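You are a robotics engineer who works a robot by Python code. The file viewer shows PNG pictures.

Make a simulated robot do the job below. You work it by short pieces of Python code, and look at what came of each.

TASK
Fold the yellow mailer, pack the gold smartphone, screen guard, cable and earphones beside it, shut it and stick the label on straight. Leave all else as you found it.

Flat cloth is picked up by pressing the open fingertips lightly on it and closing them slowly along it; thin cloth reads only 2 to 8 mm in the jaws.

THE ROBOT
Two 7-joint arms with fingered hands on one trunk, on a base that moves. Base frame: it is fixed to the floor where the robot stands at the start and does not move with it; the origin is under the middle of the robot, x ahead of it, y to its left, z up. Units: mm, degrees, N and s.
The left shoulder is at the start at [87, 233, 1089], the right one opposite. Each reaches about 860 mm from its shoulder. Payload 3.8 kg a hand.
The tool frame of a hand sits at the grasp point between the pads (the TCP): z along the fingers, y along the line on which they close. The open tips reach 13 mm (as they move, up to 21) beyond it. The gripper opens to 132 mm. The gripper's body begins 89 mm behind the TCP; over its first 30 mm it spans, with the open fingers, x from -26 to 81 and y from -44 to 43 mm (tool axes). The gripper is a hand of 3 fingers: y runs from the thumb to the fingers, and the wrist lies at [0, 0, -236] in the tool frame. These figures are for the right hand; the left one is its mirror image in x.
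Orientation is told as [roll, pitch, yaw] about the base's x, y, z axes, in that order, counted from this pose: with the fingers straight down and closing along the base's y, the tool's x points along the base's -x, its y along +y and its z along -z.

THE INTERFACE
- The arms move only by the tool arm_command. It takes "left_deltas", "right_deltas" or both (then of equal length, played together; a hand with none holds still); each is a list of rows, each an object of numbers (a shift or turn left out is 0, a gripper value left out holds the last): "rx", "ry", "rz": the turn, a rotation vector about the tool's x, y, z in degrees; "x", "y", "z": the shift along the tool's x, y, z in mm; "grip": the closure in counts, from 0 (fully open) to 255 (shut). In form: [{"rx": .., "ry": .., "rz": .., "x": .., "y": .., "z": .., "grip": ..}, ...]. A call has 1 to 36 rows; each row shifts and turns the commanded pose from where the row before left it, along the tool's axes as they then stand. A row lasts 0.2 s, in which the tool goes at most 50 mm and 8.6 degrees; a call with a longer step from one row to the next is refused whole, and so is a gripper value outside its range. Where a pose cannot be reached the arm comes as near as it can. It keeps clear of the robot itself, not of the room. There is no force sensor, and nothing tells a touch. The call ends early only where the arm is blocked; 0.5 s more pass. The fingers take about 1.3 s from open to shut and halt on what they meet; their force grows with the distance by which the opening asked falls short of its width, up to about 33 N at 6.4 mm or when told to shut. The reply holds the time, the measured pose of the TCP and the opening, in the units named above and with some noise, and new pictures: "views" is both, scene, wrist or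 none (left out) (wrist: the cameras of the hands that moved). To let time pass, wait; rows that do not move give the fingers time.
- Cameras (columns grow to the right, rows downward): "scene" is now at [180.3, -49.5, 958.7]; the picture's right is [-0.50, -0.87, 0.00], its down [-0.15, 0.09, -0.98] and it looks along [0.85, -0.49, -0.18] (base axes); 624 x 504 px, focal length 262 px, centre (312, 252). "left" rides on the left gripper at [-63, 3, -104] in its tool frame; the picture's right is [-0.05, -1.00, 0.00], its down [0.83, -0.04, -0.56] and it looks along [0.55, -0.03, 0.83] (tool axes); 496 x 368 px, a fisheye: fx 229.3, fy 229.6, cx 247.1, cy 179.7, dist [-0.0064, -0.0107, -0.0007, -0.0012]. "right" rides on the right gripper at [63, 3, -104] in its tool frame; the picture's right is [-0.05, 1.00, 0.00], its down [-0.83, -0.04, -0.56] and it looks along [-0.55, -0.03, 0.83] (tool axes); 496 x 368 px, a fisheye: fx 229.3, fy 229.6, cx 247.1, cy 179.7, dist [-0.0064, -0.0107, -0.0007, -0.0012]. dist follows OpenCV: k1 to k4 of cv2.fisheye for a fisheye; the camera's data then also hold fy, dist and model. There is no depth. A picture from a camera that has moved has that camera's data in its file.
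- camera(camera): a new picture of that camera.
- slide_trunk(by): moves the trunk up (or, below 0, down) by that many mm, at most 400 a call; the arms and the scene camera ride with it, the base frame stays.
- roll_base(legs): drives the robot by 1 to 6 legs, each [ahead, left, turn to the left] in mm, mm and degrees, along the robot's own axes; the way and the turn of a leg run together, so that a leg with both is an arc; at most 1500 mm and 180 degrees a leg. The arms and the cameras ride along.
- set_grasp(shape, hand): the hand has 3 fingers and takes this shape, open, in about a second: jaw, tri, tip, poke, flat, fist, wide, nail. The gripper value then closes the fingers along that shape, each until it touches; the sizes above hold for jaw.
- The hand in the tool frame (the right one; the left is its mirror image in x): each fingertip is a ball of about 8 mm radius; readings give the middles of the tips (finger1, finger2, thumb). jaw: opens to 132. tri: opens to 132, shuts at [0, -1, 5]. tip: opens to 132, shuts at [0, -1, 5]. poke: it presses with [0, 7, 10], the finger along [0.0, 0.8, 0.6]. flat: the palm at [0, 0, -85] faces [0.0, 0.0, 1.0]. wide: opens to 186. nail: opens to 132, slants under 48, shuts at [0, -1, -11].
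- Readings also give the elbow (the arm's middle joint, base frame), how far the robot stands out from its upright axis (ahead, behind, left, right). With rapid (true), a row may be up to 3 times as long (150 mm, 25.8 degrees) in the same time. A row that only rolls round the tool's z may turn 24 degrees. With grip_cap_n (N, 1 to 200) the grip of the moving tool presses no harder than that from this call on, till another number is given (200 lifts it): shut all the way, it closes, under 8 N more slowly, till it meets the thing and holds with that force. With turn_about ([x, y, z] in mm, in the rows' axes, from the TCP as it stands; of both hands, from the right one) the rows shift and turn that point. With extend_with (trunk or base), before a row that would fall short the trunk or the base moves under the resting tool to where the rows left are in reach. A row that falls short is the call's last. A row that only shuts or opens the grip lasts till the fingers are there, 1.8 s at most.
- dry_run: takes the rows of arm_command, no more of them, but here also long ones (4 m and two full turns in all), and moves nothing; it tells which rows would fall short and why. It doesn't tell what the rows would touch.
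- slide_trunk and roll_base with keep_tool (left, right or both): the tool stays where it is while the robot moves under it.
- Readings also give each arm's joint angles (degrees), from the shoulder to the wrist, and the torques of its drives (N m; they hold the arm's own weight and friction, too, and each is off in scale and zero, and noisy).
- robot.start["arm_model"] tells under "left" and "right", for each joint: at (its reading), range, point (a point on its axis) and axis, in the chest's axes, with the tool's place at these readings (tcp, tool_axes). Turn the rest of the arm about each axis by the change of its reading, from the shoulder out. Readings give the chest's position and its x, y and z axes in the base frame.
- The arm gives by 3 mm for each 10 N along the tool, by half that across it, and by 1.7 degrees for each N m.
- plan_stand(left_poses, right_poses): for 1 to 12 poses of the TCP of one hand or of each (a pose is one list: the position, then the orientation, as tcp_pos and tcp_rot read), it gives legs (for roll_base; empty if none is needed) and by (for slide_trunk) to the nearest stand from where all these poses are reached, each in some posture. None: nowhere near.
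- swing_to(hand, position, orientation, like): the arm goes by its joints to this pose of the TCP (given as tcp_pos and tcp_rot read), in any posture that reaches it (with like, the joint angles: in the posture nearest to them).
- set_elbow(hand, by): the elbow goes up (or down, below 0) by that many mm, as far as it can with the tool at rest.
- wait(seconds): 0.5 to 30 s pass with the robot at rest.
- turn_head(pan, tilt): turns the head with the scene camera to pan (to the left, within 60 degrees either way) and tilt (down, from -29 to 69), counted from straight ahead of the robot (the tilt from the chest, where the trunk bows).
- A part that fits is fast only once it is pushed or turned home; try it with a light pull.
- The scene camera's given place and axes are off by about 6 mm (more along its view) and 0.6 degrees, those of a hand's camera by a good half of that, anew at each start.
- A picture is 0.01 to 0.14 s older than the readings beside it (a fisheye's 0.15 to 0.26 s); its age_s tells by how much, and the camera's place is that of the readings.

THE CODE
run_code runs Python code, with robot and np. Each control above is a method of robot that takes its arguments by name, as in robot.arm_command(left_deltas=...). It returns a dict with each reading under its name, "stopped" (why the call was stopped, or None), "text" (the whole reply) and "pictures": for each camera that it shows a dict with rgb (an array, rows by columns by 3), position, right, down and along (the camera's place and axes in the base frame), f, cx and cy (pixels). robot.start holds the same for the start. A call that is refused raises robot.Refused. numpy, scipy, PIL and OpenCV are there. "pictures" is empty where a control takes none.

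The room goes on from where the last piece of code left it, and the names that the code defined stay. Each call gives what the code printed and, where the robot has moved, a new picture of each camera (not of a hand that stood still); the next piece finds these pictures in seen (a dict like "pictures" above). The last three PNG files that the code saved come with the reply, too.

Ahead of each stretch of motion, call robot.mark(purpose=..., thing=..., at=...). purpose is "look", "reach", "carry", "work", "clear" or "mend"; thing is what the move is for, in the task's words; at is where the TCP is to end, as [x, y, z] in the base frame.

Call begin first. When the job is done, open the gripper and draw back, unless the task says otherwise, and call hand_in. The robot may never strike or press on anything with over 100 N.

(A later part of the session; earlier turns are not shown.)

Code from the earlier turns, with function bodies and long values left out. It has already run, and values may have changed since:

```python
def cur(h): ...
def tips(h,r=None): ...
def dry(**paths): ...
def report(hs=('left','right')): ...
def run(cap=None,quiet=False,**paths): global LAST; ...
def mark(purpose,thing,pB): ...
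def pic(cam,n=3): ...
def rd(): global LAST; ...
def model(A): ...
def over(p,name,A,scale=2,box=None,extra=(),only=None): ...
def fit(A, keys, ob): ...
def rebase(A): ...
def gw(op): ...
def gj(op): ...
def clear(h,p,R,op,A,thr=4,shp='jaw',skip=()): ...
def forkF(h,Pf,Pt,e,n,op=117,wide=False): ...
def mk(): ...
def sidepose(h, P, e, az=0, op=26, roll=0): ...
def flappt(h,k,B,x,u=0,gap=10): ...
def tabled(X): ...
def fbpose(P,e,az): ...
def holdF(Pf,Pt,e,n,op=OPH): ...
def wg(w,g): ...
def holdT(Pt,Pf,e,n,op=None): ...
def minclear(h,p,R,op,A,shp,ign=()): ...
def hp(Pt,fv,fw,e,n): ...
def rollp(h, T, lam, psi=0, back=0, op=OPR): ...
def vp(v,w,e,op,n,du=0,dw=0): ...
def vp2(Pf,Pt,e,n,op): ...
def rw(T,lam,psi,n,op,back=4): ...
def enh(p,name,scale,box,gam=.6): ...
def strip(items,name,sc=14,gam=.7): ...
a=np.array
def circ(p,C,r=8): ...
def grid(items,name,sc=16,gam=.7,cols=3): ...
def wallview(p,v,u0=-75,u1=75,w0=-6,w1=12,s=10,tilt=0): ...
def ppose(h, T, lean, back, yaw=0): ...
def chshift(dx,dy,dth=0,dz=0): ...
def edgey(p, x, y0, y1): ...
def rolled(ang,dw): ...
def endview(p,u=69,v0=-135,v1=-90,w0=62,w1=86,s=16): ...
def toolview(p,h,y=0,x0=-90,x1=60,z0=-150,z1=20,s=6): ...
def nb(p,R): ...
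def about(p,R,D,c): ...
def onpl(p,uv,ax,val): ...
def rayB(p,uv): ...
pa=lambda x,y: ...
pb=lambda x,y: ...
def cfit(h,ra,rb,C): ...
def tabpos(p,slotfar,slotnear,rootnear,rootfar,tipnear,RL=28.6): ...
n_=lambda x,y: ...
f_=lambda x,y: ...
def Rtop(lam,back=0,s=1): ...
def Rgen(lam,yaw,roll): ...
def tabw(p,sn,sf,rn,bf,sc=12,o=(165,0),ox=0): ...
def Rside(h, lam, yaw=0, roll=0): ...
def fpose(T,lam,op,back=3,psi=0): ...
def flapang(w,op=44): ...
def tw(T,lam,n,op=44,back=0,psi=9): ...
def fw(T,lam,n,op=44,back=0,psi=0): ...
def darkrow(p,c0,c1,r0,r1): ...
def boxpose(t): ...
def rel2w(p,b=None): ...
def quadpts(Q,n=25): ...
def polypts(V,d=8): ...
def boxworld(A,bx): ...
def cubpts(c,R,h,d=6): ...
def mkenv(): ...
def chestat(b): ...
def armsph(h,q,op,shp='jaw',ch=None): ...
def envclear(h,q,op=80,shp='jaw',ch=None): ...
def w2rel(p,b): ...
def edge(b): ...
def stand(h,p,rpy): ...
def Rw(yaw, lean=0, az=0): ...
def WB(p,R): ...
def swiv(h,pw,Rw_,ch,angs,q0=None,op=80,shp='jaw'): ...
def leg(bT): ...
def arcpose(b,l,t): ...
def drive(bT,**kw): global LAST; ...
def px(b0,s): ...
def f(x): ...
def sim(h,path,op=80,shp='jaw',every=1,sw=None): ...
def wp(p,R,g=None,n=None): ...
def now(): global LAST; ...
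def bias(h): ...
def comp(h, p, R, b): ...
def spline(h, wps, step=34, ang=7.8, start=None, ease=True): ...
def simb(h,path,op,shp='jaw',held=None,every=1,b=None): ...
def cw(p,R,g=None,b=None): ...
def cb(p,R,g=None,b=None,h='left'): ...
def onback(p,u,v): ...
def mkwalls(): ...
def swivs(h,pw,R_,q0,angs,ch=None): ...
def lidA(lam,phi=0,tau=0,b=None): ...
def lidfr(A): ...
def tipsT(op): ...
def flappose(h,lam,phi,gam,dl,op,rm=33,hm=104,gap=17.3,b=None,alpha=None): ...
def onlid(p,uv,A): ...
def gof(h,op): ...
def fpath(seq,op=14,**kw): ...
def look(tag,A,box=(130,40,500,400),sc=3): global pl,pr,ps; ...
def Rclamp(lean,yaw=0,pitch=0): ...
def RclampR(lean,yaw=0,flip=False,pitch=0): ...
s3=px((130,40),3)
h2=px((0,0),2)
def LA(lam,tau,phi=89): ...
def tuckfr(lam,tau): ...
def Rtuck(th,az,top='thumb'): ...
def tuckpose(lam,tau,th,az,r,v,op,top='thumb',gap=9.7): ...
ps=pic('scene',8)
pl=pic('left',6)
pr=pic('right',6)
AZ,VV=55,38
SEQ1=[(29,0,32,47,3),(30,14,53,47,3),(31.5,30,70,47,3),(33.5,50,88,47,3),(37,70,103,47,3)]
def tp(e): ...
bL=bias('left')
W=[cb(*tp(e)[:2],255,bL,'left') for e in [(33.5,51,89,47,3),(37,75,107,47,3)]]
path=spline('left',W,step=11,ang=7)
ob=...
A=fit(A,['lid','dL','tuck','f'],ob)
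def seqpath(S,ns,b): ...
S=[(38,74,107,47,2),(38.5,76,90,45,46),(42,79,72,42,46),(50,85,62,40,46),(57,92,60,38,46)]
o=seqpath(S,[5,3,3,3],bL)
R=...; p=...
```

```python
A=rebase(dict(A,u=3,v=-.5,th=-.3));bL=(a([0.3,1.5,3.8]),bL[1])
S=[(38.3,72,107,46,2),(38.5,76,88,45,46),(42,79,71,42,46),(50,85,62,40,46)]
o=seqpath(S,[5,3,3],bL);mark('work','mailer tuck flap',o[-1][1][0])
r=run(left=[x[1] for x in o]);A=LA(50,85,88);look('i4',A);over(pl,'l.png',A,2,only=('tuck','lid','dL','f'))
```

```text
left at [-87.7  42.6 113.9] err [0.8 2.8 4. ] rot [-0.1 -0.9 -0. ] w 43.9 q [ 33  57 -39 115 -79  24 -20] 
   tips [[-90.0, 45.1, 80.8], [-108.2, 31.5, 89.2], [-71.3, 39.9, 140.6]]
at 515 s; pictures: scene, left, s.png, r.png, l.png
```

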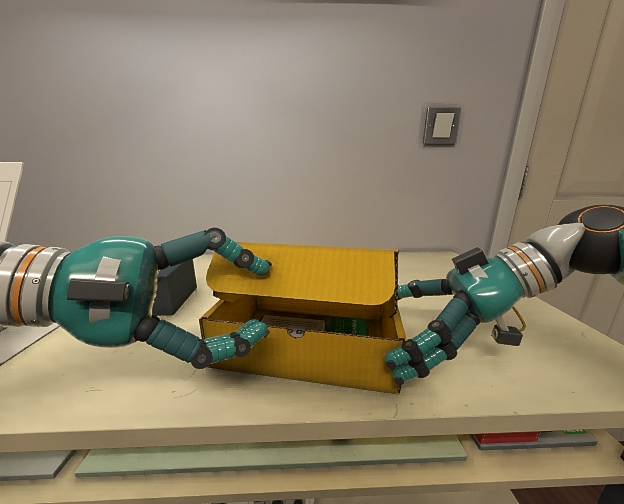

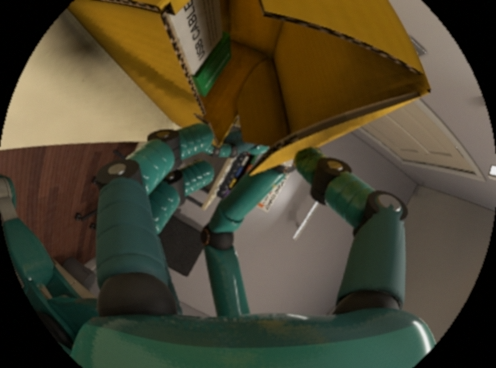

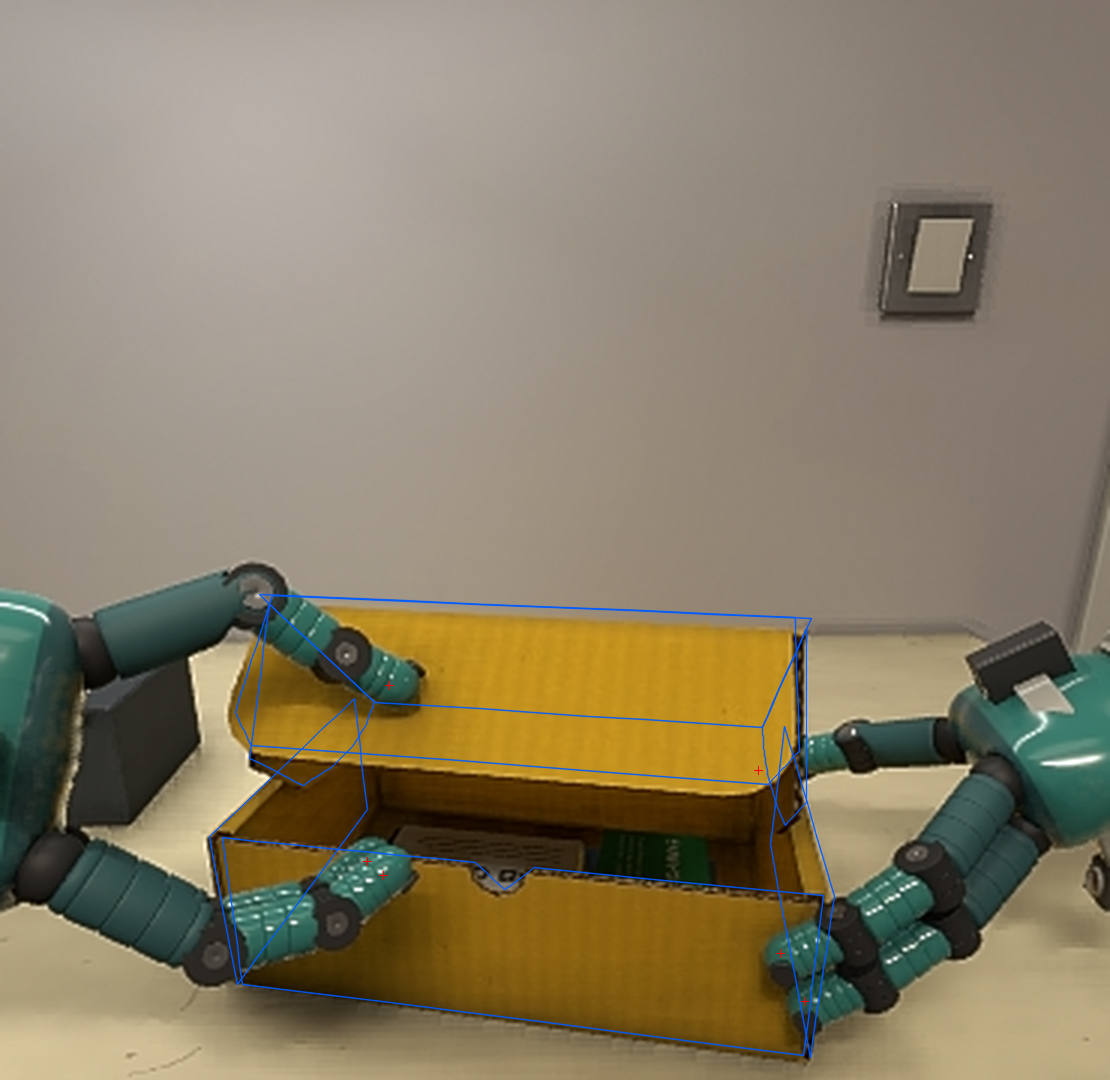

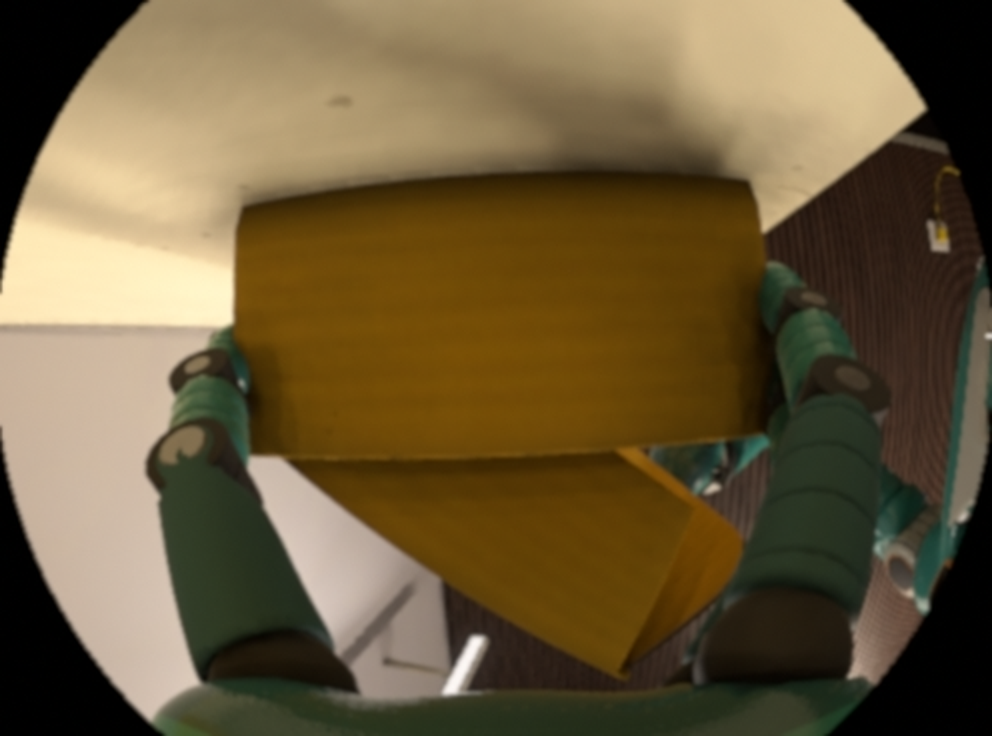

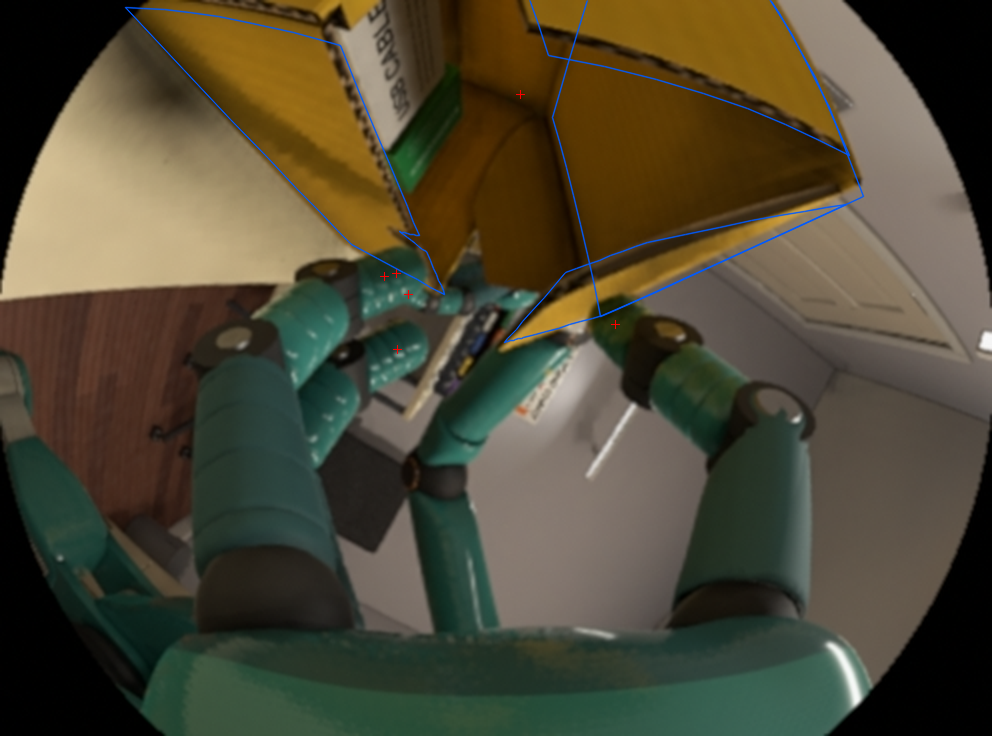

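```python
ps=pic('scene',6);pl=pic('left',4)
ob=[(ps,'base',(-73,-116),s3(813,1060)),(ps,'f',(70,-116),s3(207,836)),(pl,'f',(70,-113),h2(322,22)),(pl,'f',(70,113),h2(436,296)),
    (ps,'lid',(140,-105.5),s3(808,631)),(pl,'lid',(140,105.5),h2(860,180)),(ps,'tuck',(62,-60),s3(690,792)),(pl,'tuck',(62,-88),h2(500,349)),(pl,'dL',(60,-113),h2(528,30)),(pr,'lid',(140,-105.5),h2(626,679))]
A=fit(LA(52,81,88),['u','v','th','lid','tuck'],ob);print('lam',A['lid']+A['b']-90)
m,F=model(A);th_=tips('left')[2];print('thumb in tuck frame',(np.linalg.inv(F['tuck'])@np.r_[th_,1]).round(1));print(m['tuck'].round(1),m['f'].round(1))
over(ps,'s.png',A,5,(190,220,420,400),only=('lid','tuck','f'));over(pl,'l.png',A,3,(120,0,460,220),only=('tuck','lid','dL','f'))
```

```text
{'u': 0.4, 'v': 2.7, 'th': -0.6, 'lid': 51.4, 'tuck': 80.0} res [-3.6 -0.2  0.9 -0.9 10.4  1.9  3.9 -0.8 -2.  -0.3  0.1  2.7 -9.2 -1.6 -1.  -0.1  0.3 -0.3  2.3 -0.6]
lam 51.92358336204239
thumb in tuck frame [36.  36.5 -8.9  1. ]
[[-39.9 -96.9 158. ]
 [-77.1 -96.6 124.6]
 [-85.9 -86.5 116.6]
 [-84.1  93.5 116.6]
 [-75.1 103.4 124.6]
 [-37.9 103.1 158. ]
 [-39.9 -96.9 158. ]] [[ -69.9  116.7    2. ]
 [ -69.3  116.7   71.7]
 [ -70.3   14.4   71.7]
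 [ -70.5    3.4   61. ]
 [ -70.6   -7.6   71.7]
 [ -71.6 -109.9   71.7]
 [ -72.2 -109.9    2. ]
 [ -69.9  116.7    2. ]]
at 515 s; pictures: s.png, l.png
```

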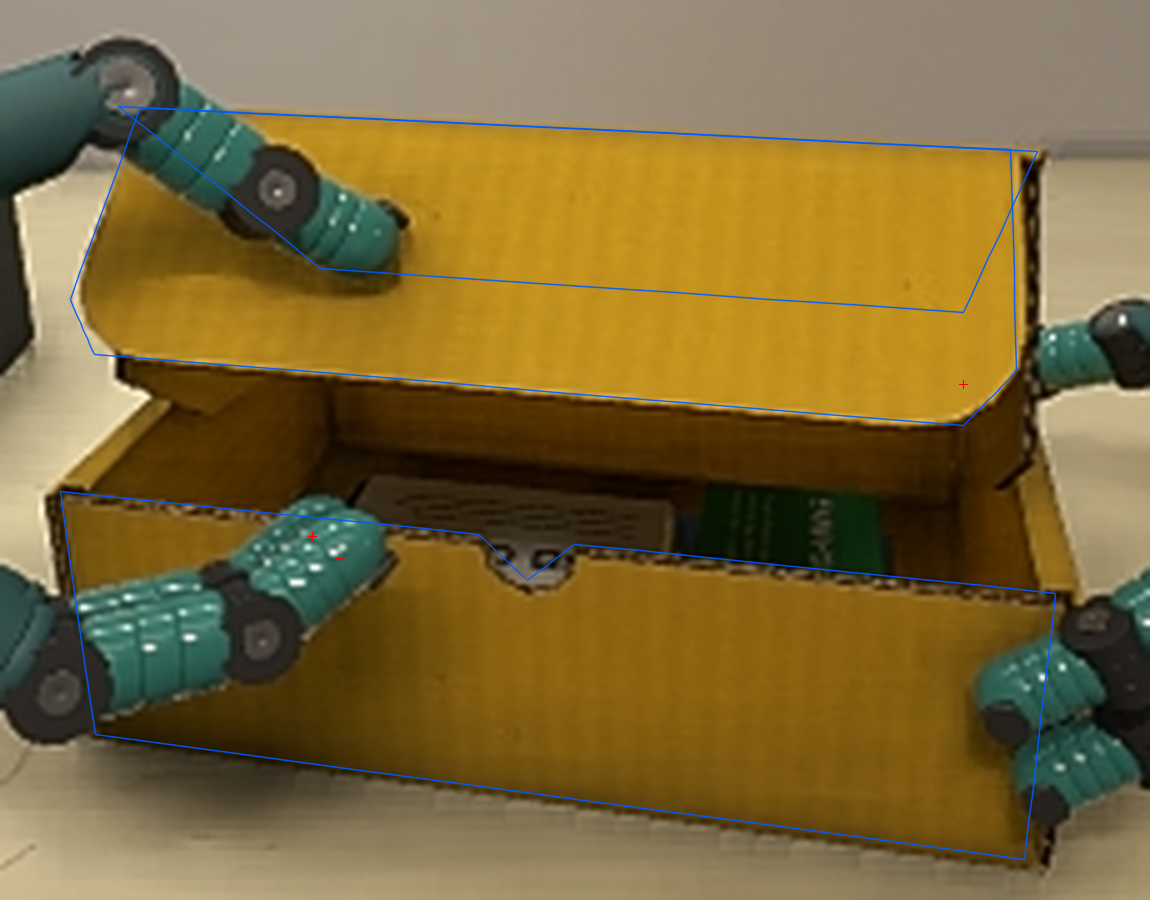

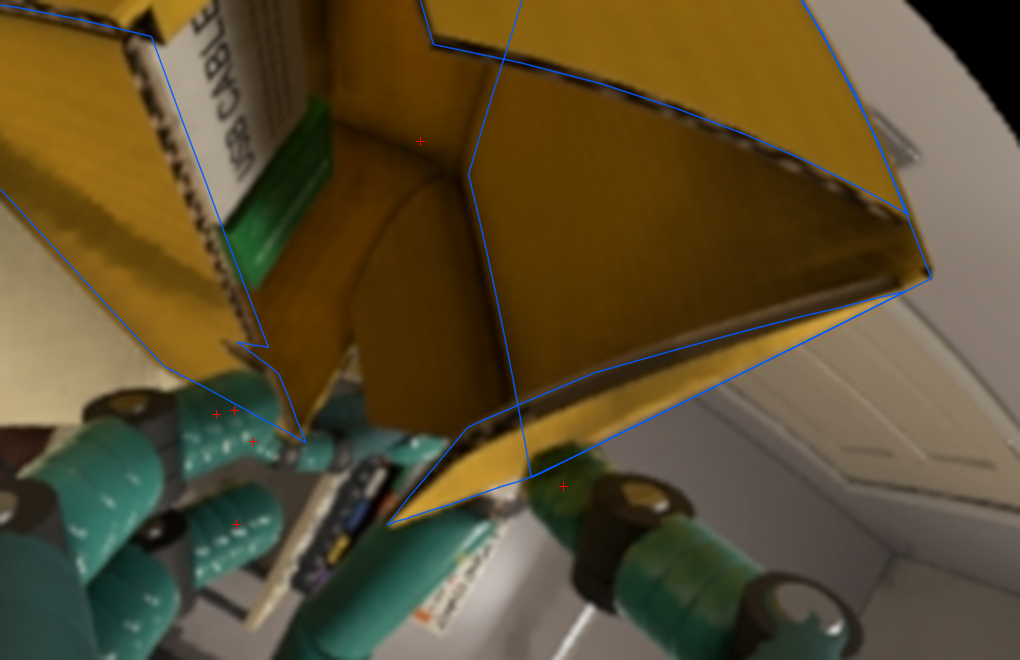

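```python
bL=bias('left');S=[(52,80,62,36,46),(57,93,60,34,46),(62.5,106,60,32,46)]
o=seqpath(S,[3,4],bL)
for e,(p,R,g) in o: print(e.round(),p.round(),model(LA(e[0],e[1]))[0]['tuck'][2].round(),clear('left',p+bL[0],bL[1]@R,e[4],LA(e[0],e[1]),thr=7))
mark('work','mailer tuck flap',o[-1][1][0])
r=run(left=[x[1] for x in o]);A=LA(62.5,106,88);look('i5',A);over(pl,'l.png',A,3,(120,0,460,220),only=('tuck','lid','dL','f'))
```

```text
[54. 84. 61. 35. 46.] [-91.  38. 105.] [-83. -90. 109.] {'thtip:tuck': -1, 'thL0:tuck': 3}
[55. 89. 61. 35. 46.] [-91.  38.  99.] [-81. -90. 101.] {'thtip:tuck': -1, 'thL0:tuck': 2}
[57. 93. 60. 34. 46.] [-90.  38.  93.] [-78. -90.  94.] {'thtip:tuck': -1, 'thL0:tuck': 2}
[58. 96. 60. 34. 46.] [-90.  38.  89.] [-75. -90.  89.] {'thtip:tuck': -1, 'thL0:tuck': 2, 'thL1:tuck': 7}
[ 60. 100.  60.  33.  46.] [-89.  38.  85.] [-72. -90.  84.] {'thtip:tuck': -1, 'thL0:tuck': 1, 'thL1:tuck': 6}
[ 61. 103.  60.  32.  46.] [-88.  38.  81.] [-69. -90.  80.] {'thtip:tuck': -1, 'thL0:tuck': 1, 'thL1:tuck': 5}
[ 62. 106.  60.  32.  46.] [-88.  38.  77.] [-66. -90.  76.] {'thtip:tuck': -1, 'thL0:tuck': 1, 'thL1:tuck': 3}
left at [-87.9  40.5  80.9] err [-0.3  2.   3.9] rot [-0.1 -1.1  0.1] w 47.4 q [ 31  54 -41 112 -78  25 -23] 
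   tips [[-91.6, 43.1, 48.0], [-109.4, 29.5, 57.1], [-68.9, 37.2, 109.4]]
at 517 s; pictures: scene, left, s.png, r.png, l.png
```

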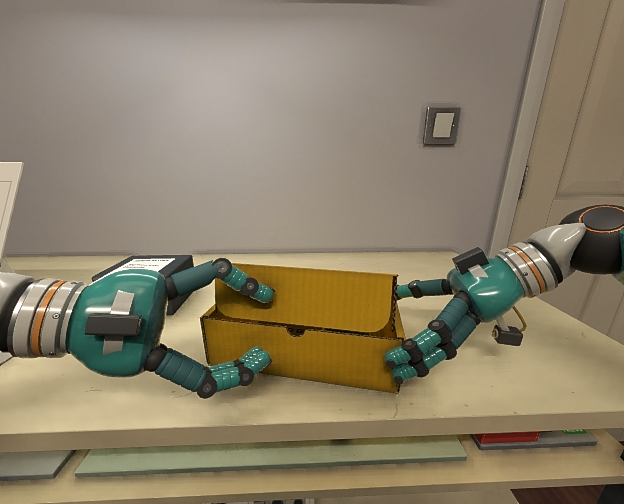

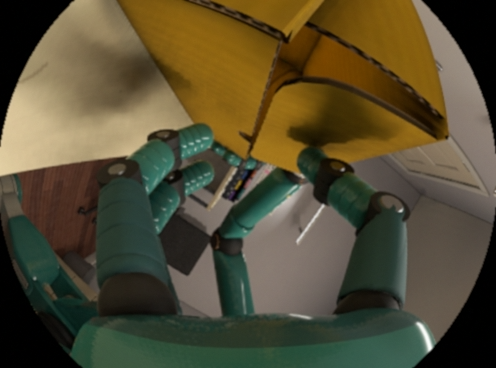

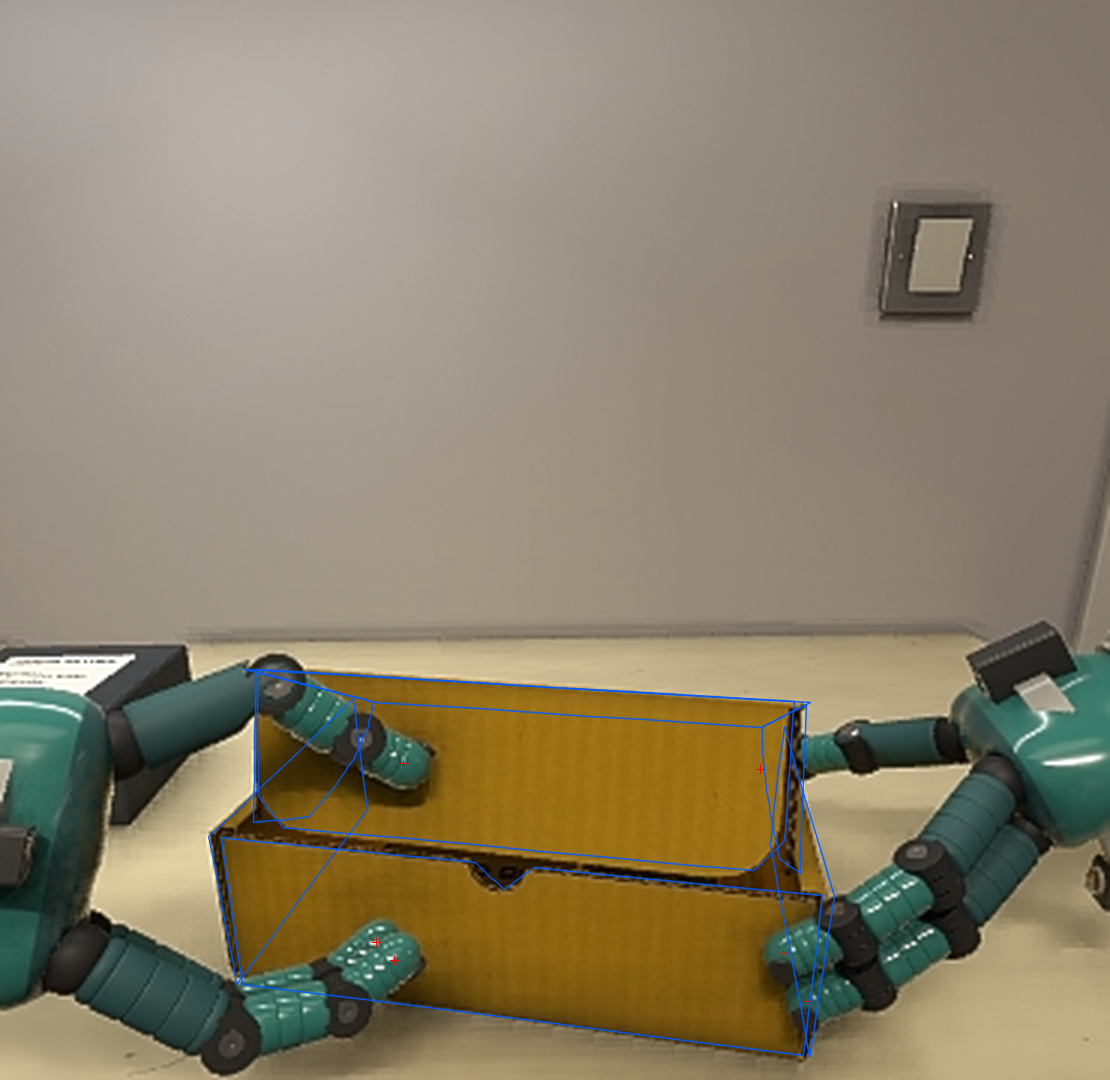

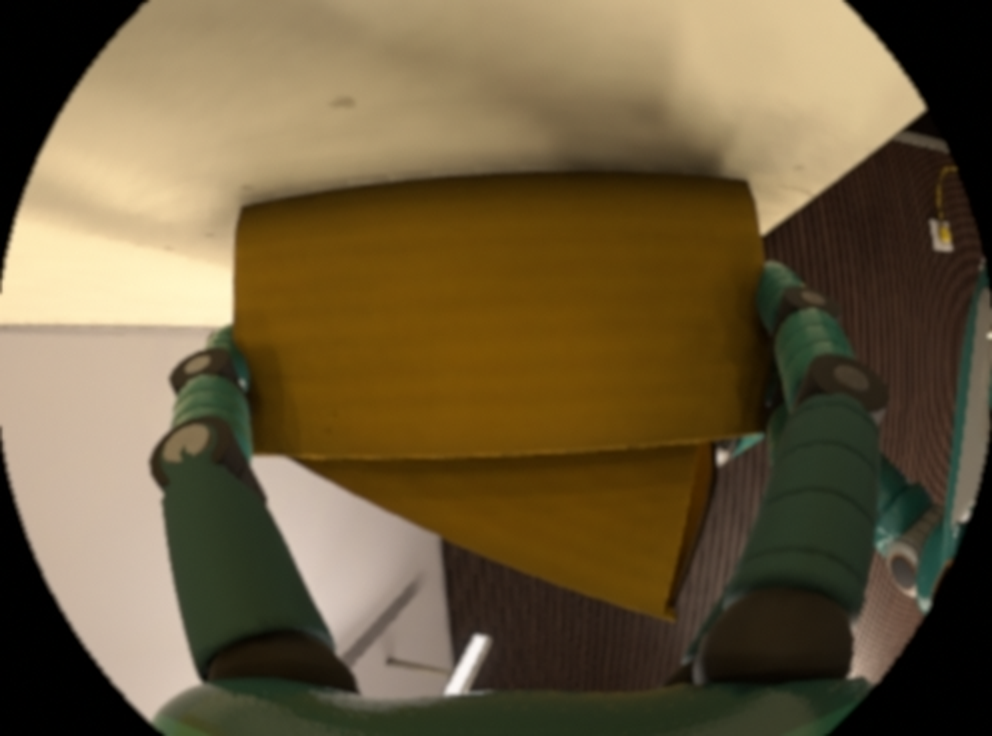

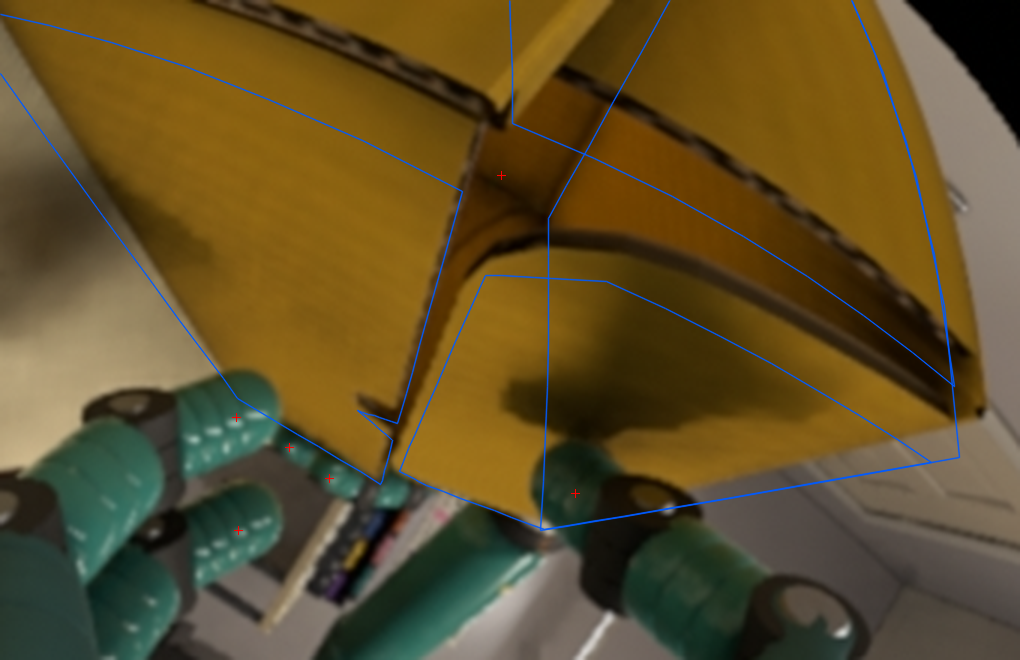

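```python
ps=pic('scene',6);pl=pic('left',4);l3=px((120,0),3)
ob=[(ps,'base',(-73,-116),s3(811,1058)),(ps,'f',(70,-116),s3(209,834)),(pl,'f',(70,-114),l3(486,115)),(pl,'f',(70,113),l3(385,483)),(pl,'f',(59,0),l3(358,398)),(pl,'f',(70,-11),l3(401,412)),(ps,'f',(59,0),s3(503,890)),
    (ps,'lid',(140,-105.5),s3(804,707)),(pl,'lid',(140,105.5),l3(980,411)),(ps,'tuck',(62,-60),s3(680,866)),(pl,'tuck',(62,-88),l3(398,466)),(pl,'tuck',(62,80),l3(460,290)),(pr,'lid',(140,-105.5),h2(674,618))]
A=fit(LA(62.5,106,88),['u','v','th','lid','tuck'],ob);print('lam',A['lid']+A['b']-90)
m,F=model(A);th_=tips('left')[2];print('thumb in tuck frame',(np.linalg.inv(F['tuck'])@np.r_[th_,1]).round(1));print(m['tuck'][2:4].round(1),m['f'][[1,5]].round(1))
over(ps,'s.png',A,5,(190,220,420,400),only=('lid','tuck','f'));over(pl,'l.png',A,4,(180,0,460,200),only=('tuck','lid','dL','f'));over(pr,'r.png',A,5,(270,170,430,330),only=('tuck','lid','dR','f'))
```

```text
{'u': 2.7, 'v': 2.0, 'th': -0.8, 'lid': 62.8, 'tuck': 102.8} res [-2.9 -0.8  1.7 -1.5  3.7  7.2 -0.8 -0.7  1.7 -0.   1.6 -0.4 -1.8 -1.9 -0.9 -0.4 -2.6  4.2 -6.8  0.3 -1.4  1.9  3.1 -0.2  0.6 -0.4]
lam 63.28347802960138
thumb in tuck frame [ 28.9  34.2 -11.3   1. ]
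[[-67.7 -87.   74.5]
 [-65.1  93.   74.5]] [[ -66.5  116.3   71.7]
 [ -69.8 -110.3   71.7]]
at 517 s; pictures: s.png, l.png, r.png
```

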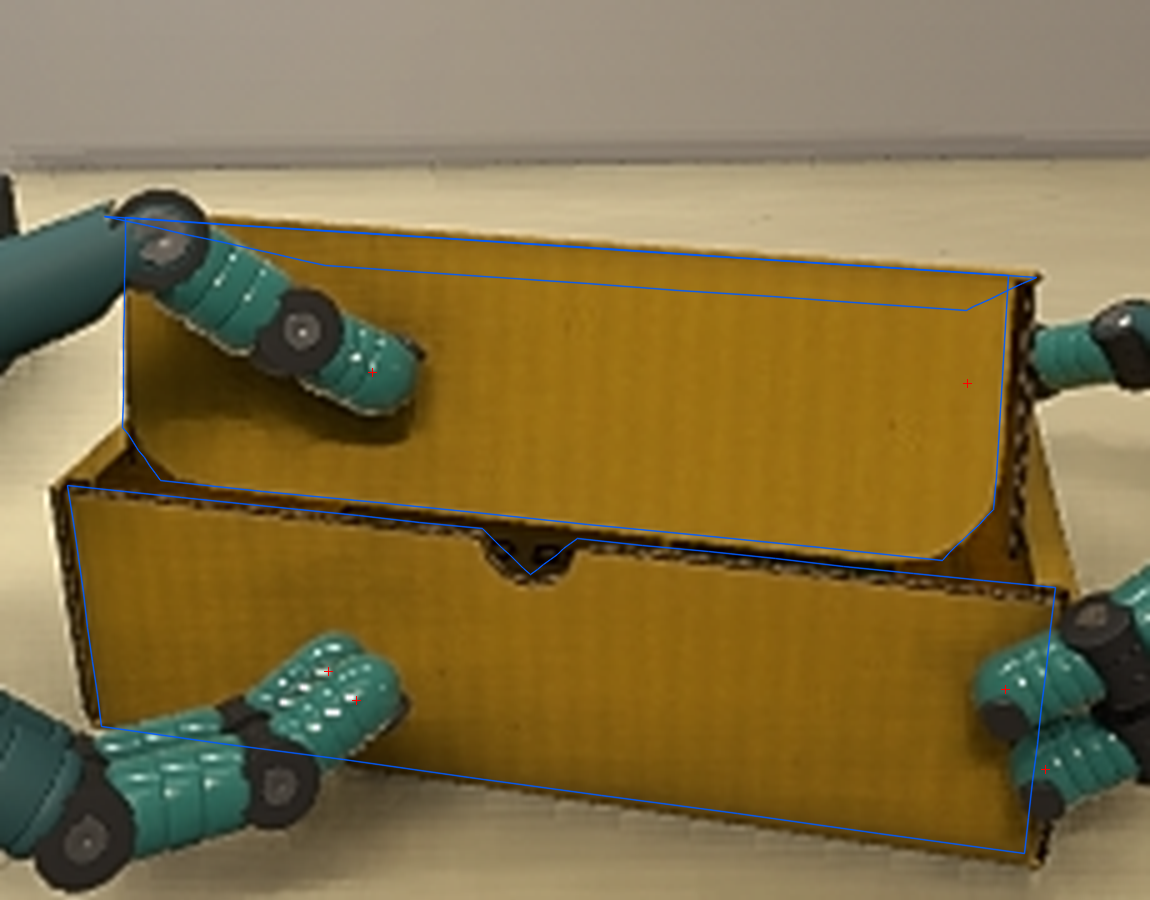

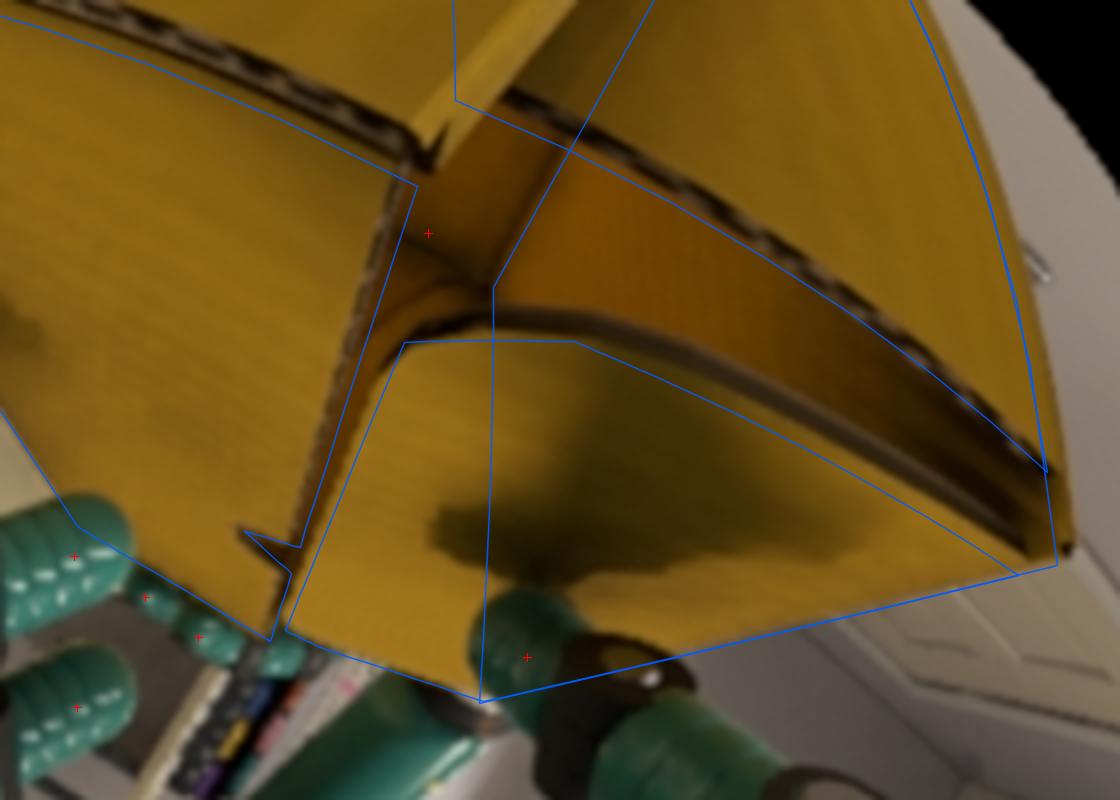

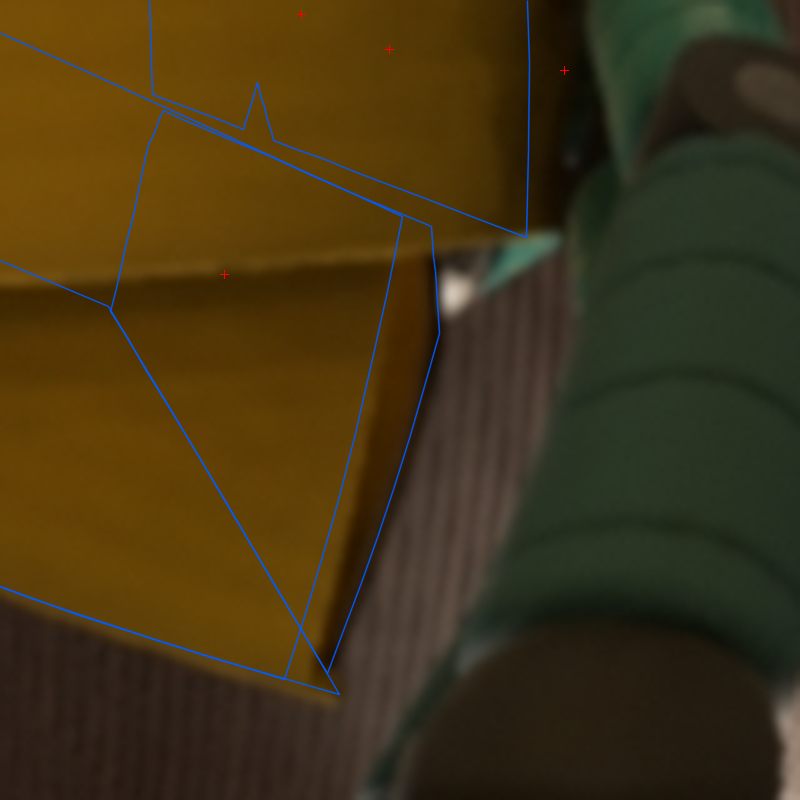

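```python
bL=bias('left');T=tipsT(46)
def thumbat(u,w,th,v=37.5,op=46):
    R=Rtuck(th,AZ);return a([u,v,w])-R@tipsT(op)[0],R
rows=[(-66.5,108,60),(-65.8,103.5,59),(-66.7,98,58),(-68,92,57),(-69.5,87,56)]
path=[cb(*thumbat(*x),gw(46),bL,'left') for x in rows]
for x in rows: print(clear('left',*thumbat(*x),46,dict(A,lid=71.5,tuck=104),thr=10,skip=('tuck','lid')))
mark('work','mailer lid and tuck flap',path[-1][0])
r=run(left=path);A=dict(A,lid=72,tuck=104);look('i6',A);over(pl,'l.png',A,3,(120,0,460,220),only=('tuck','lid','dL','f'))
```

```text
{}
{}
{}
{}
{'thtip:f': 6}
left at [-88.9  40.4  61.1] err [-0.2  1.7  2.7] rot [-0.2 -0.3 -0.2] w 46.1 q [ 32  53 -42 109 -77  28 -22] 
   tips [[-95.4, 43.0, 28.6], [-112.5, 29.6, 39.2], [-68.3, 37.8, 87.2]]
at 518 s; pictures: scene, left, s.png, r.png, l.png
```

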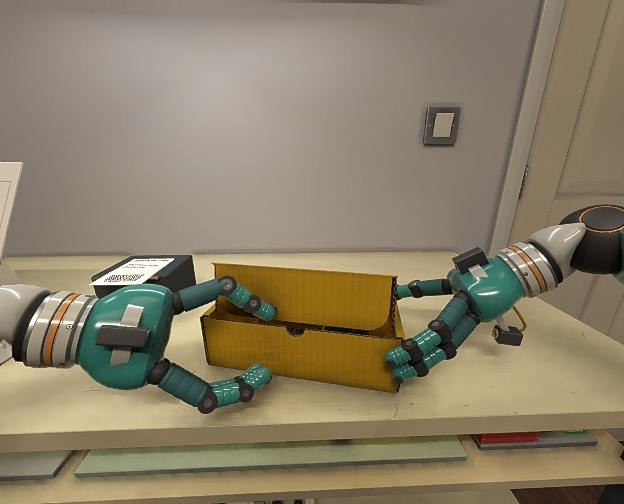

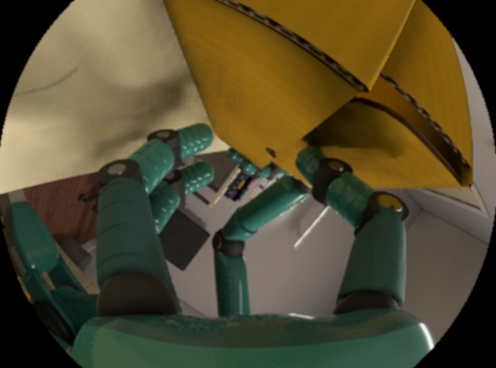

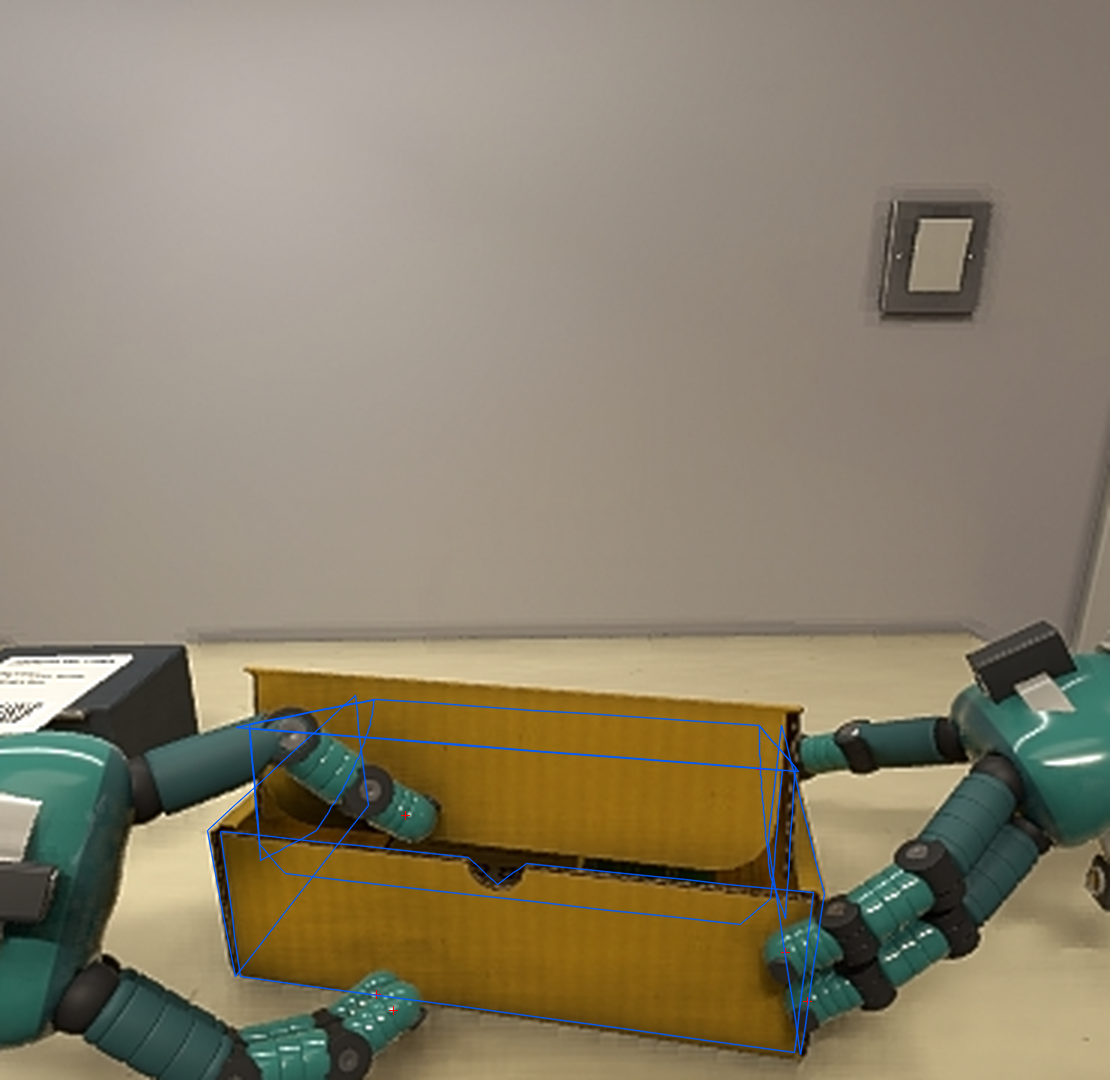

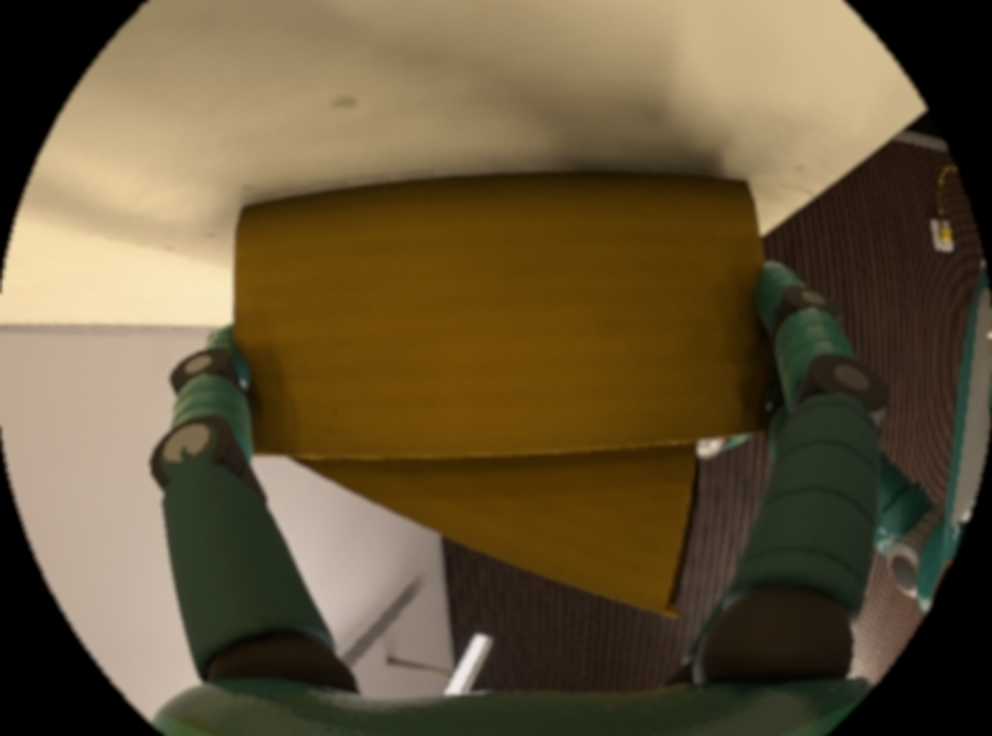

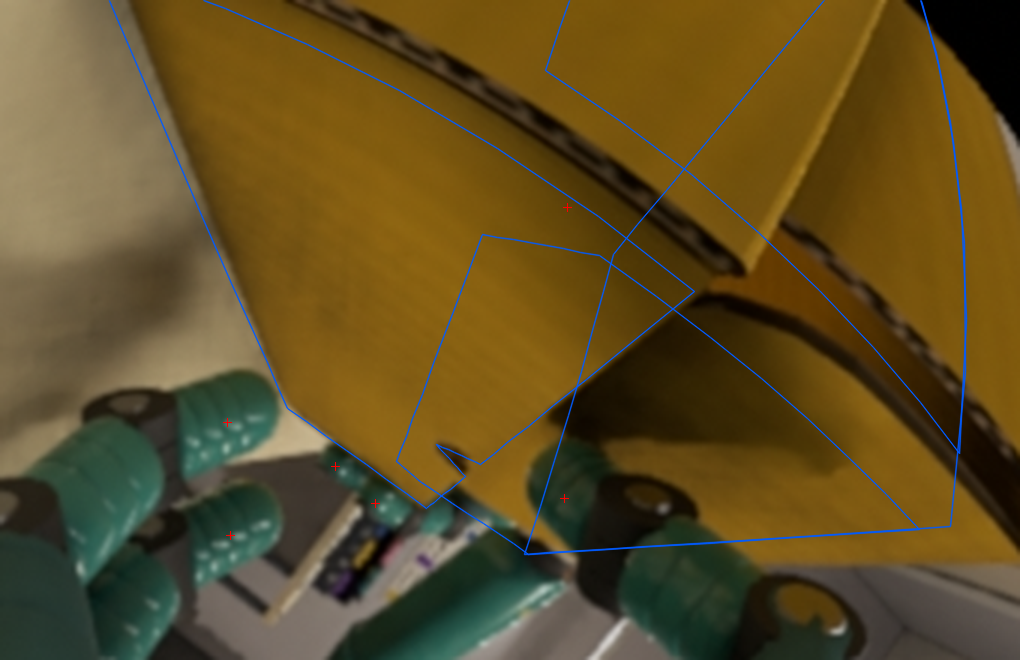

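```python
A=rebase(dict(A,u=2,v=2,th=-.8));bL=bias('left');print(tips('left'),bL[0])
def tipat(k,pos,th,op,az=AZ):
    R=Rtuck(th,az);return a(pos,float)-R@tipsT(op)[k],R
T=tipsT(40)@Rtuck(56,AZ).T;print(T.round(1))
def fcpose(lam,tau,th,r,op,v=42,gap=9.7,az=AZ):
    C,t,n=tuckfr(lam,tau);R=Rtuck(th,az);T=tipsT(op)@R.T;k=1+int(T[2]@n<T[1]@n)
    p=C+r*t+gap*n+a([0,v,0])-T[k];O,aa,bb=lidfr(LA(lam,tau))
    return p,R,{'fing':[[round((p+x-C)@t),round((p+x-C)@n)] for x in T[1:]],'thumb(lid)':[round((p+T[0]-O)@aa),round(-(p+T[0]-O)@bb)]}
for e in [(62,65,35,38,34),(62,85,45,38,34),(62,107,54,36,34),(62,107,50,36,34),(62,107,50,36,40),(62,107,45,36,40)]:
    p,R,X=fcpose(*e);print(e,p.round(),X,clear('left',p,R,e[4],LA(e[0],e[1]),thr=6))
```

```text
[[ -97.9   39.7   28.6]
 [-114.9   26.    39.2]
 [ -70.8   34.8   87.2]] [-0.3  1.7  2.7]
[[ 17.7  -3.3  22.2]
 [-21.4 -11.  -19.3]
 [ -5.1   2.8 -30.3]]
(62, 65, 35, 38, 34) [-76.  39. 147.] {'fing': [[37, 29], [38, 10]], 'thumb(lid)': [151, 19]} {'fctip:tuck': 0, 'fcL0:tuck': 3}
(62, 85, 45, 38, 34) [-73.  39. 137.] {'fing': [[34, 29], [38, 10]], 'thumb(lid)': [148, 14]} {'thtip:lid': 6, 'fctip:tuck': 0, 'fcL0:tuck': 4}
(62, 107, 54, 36, 34) [-65.  39. 132.] {'fing': [[28, 28], [36, 10]], 'thumb(lid)': [142, 14]} {'thtip:lid': 4, 'fctip:tuck': 0, 'fcL0:tuck': 4, 'thtip:tuck': 5}
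(62, 107, 50, 36, 34) [-63.  39. 131.] {'fing': [[26, 27], [36, 10]], 'thumb(lid)': [138, 14]} {'thtip:lid': 4, 'fctip:tuck': 0, 'fcL0:tuck': 4, 'thtip:tuck': 5}
(62, 107, 50, 36, 40) [-61.  39. 134.] {'fing': [[26, 27], [36, 10]], 'thumb(lid)': [137, 20]} {'fctip:tuck': 0, 'fcL0:tuck': 4}
(62, 107, 45, 36, 40) [-58.  39. 133.] {'fing': [[25, 26], [36, 10]], 'thumb(lid)': [132, 20]} {'fctip:tuck': 0, 'fcL0:tuck': 4}
at 518 s; pictures: none, as the robot has not moved
```

```python
W=[tipat(0,(-88,35,96),53,46),tipat(0,(-104,35,122),47,46),tipat(0,(-95,37,160),41,46)]
path=spline('left',[cb(p,R,gw(46),bL,'left') for p,R in W],step=15)
print([clear('left',p+bL[0],bL[1]@R,46,LA(63.5,62),thr=6,skip=('tuck',)) for p,R,g in path])
mark('mend','mailer lid and tuck flap',W[-1][0])
r=run(left=path);A=LA(63,62,88);look('i7',A);over(pl,'l.png',A,2,only=('tuck','lid','dL','f'))
```

```text
[{}, {}, {}, {}, {}, {}, {}]
left at [-118.5   39.8  142.1] err [1.3 1.2 3.6] rot [-0.2 -0.3 -0.1] w 46.1 q [ 43  65 -43 120 -78  34   9] 
   tips [[-132.8, 42.4, 112.2], [-146.7, 28.8, 126.7], [-92.1, 37.3, 162.3]]
at 521 s; pictures: scene, left, s.png, r.png, l.png
```

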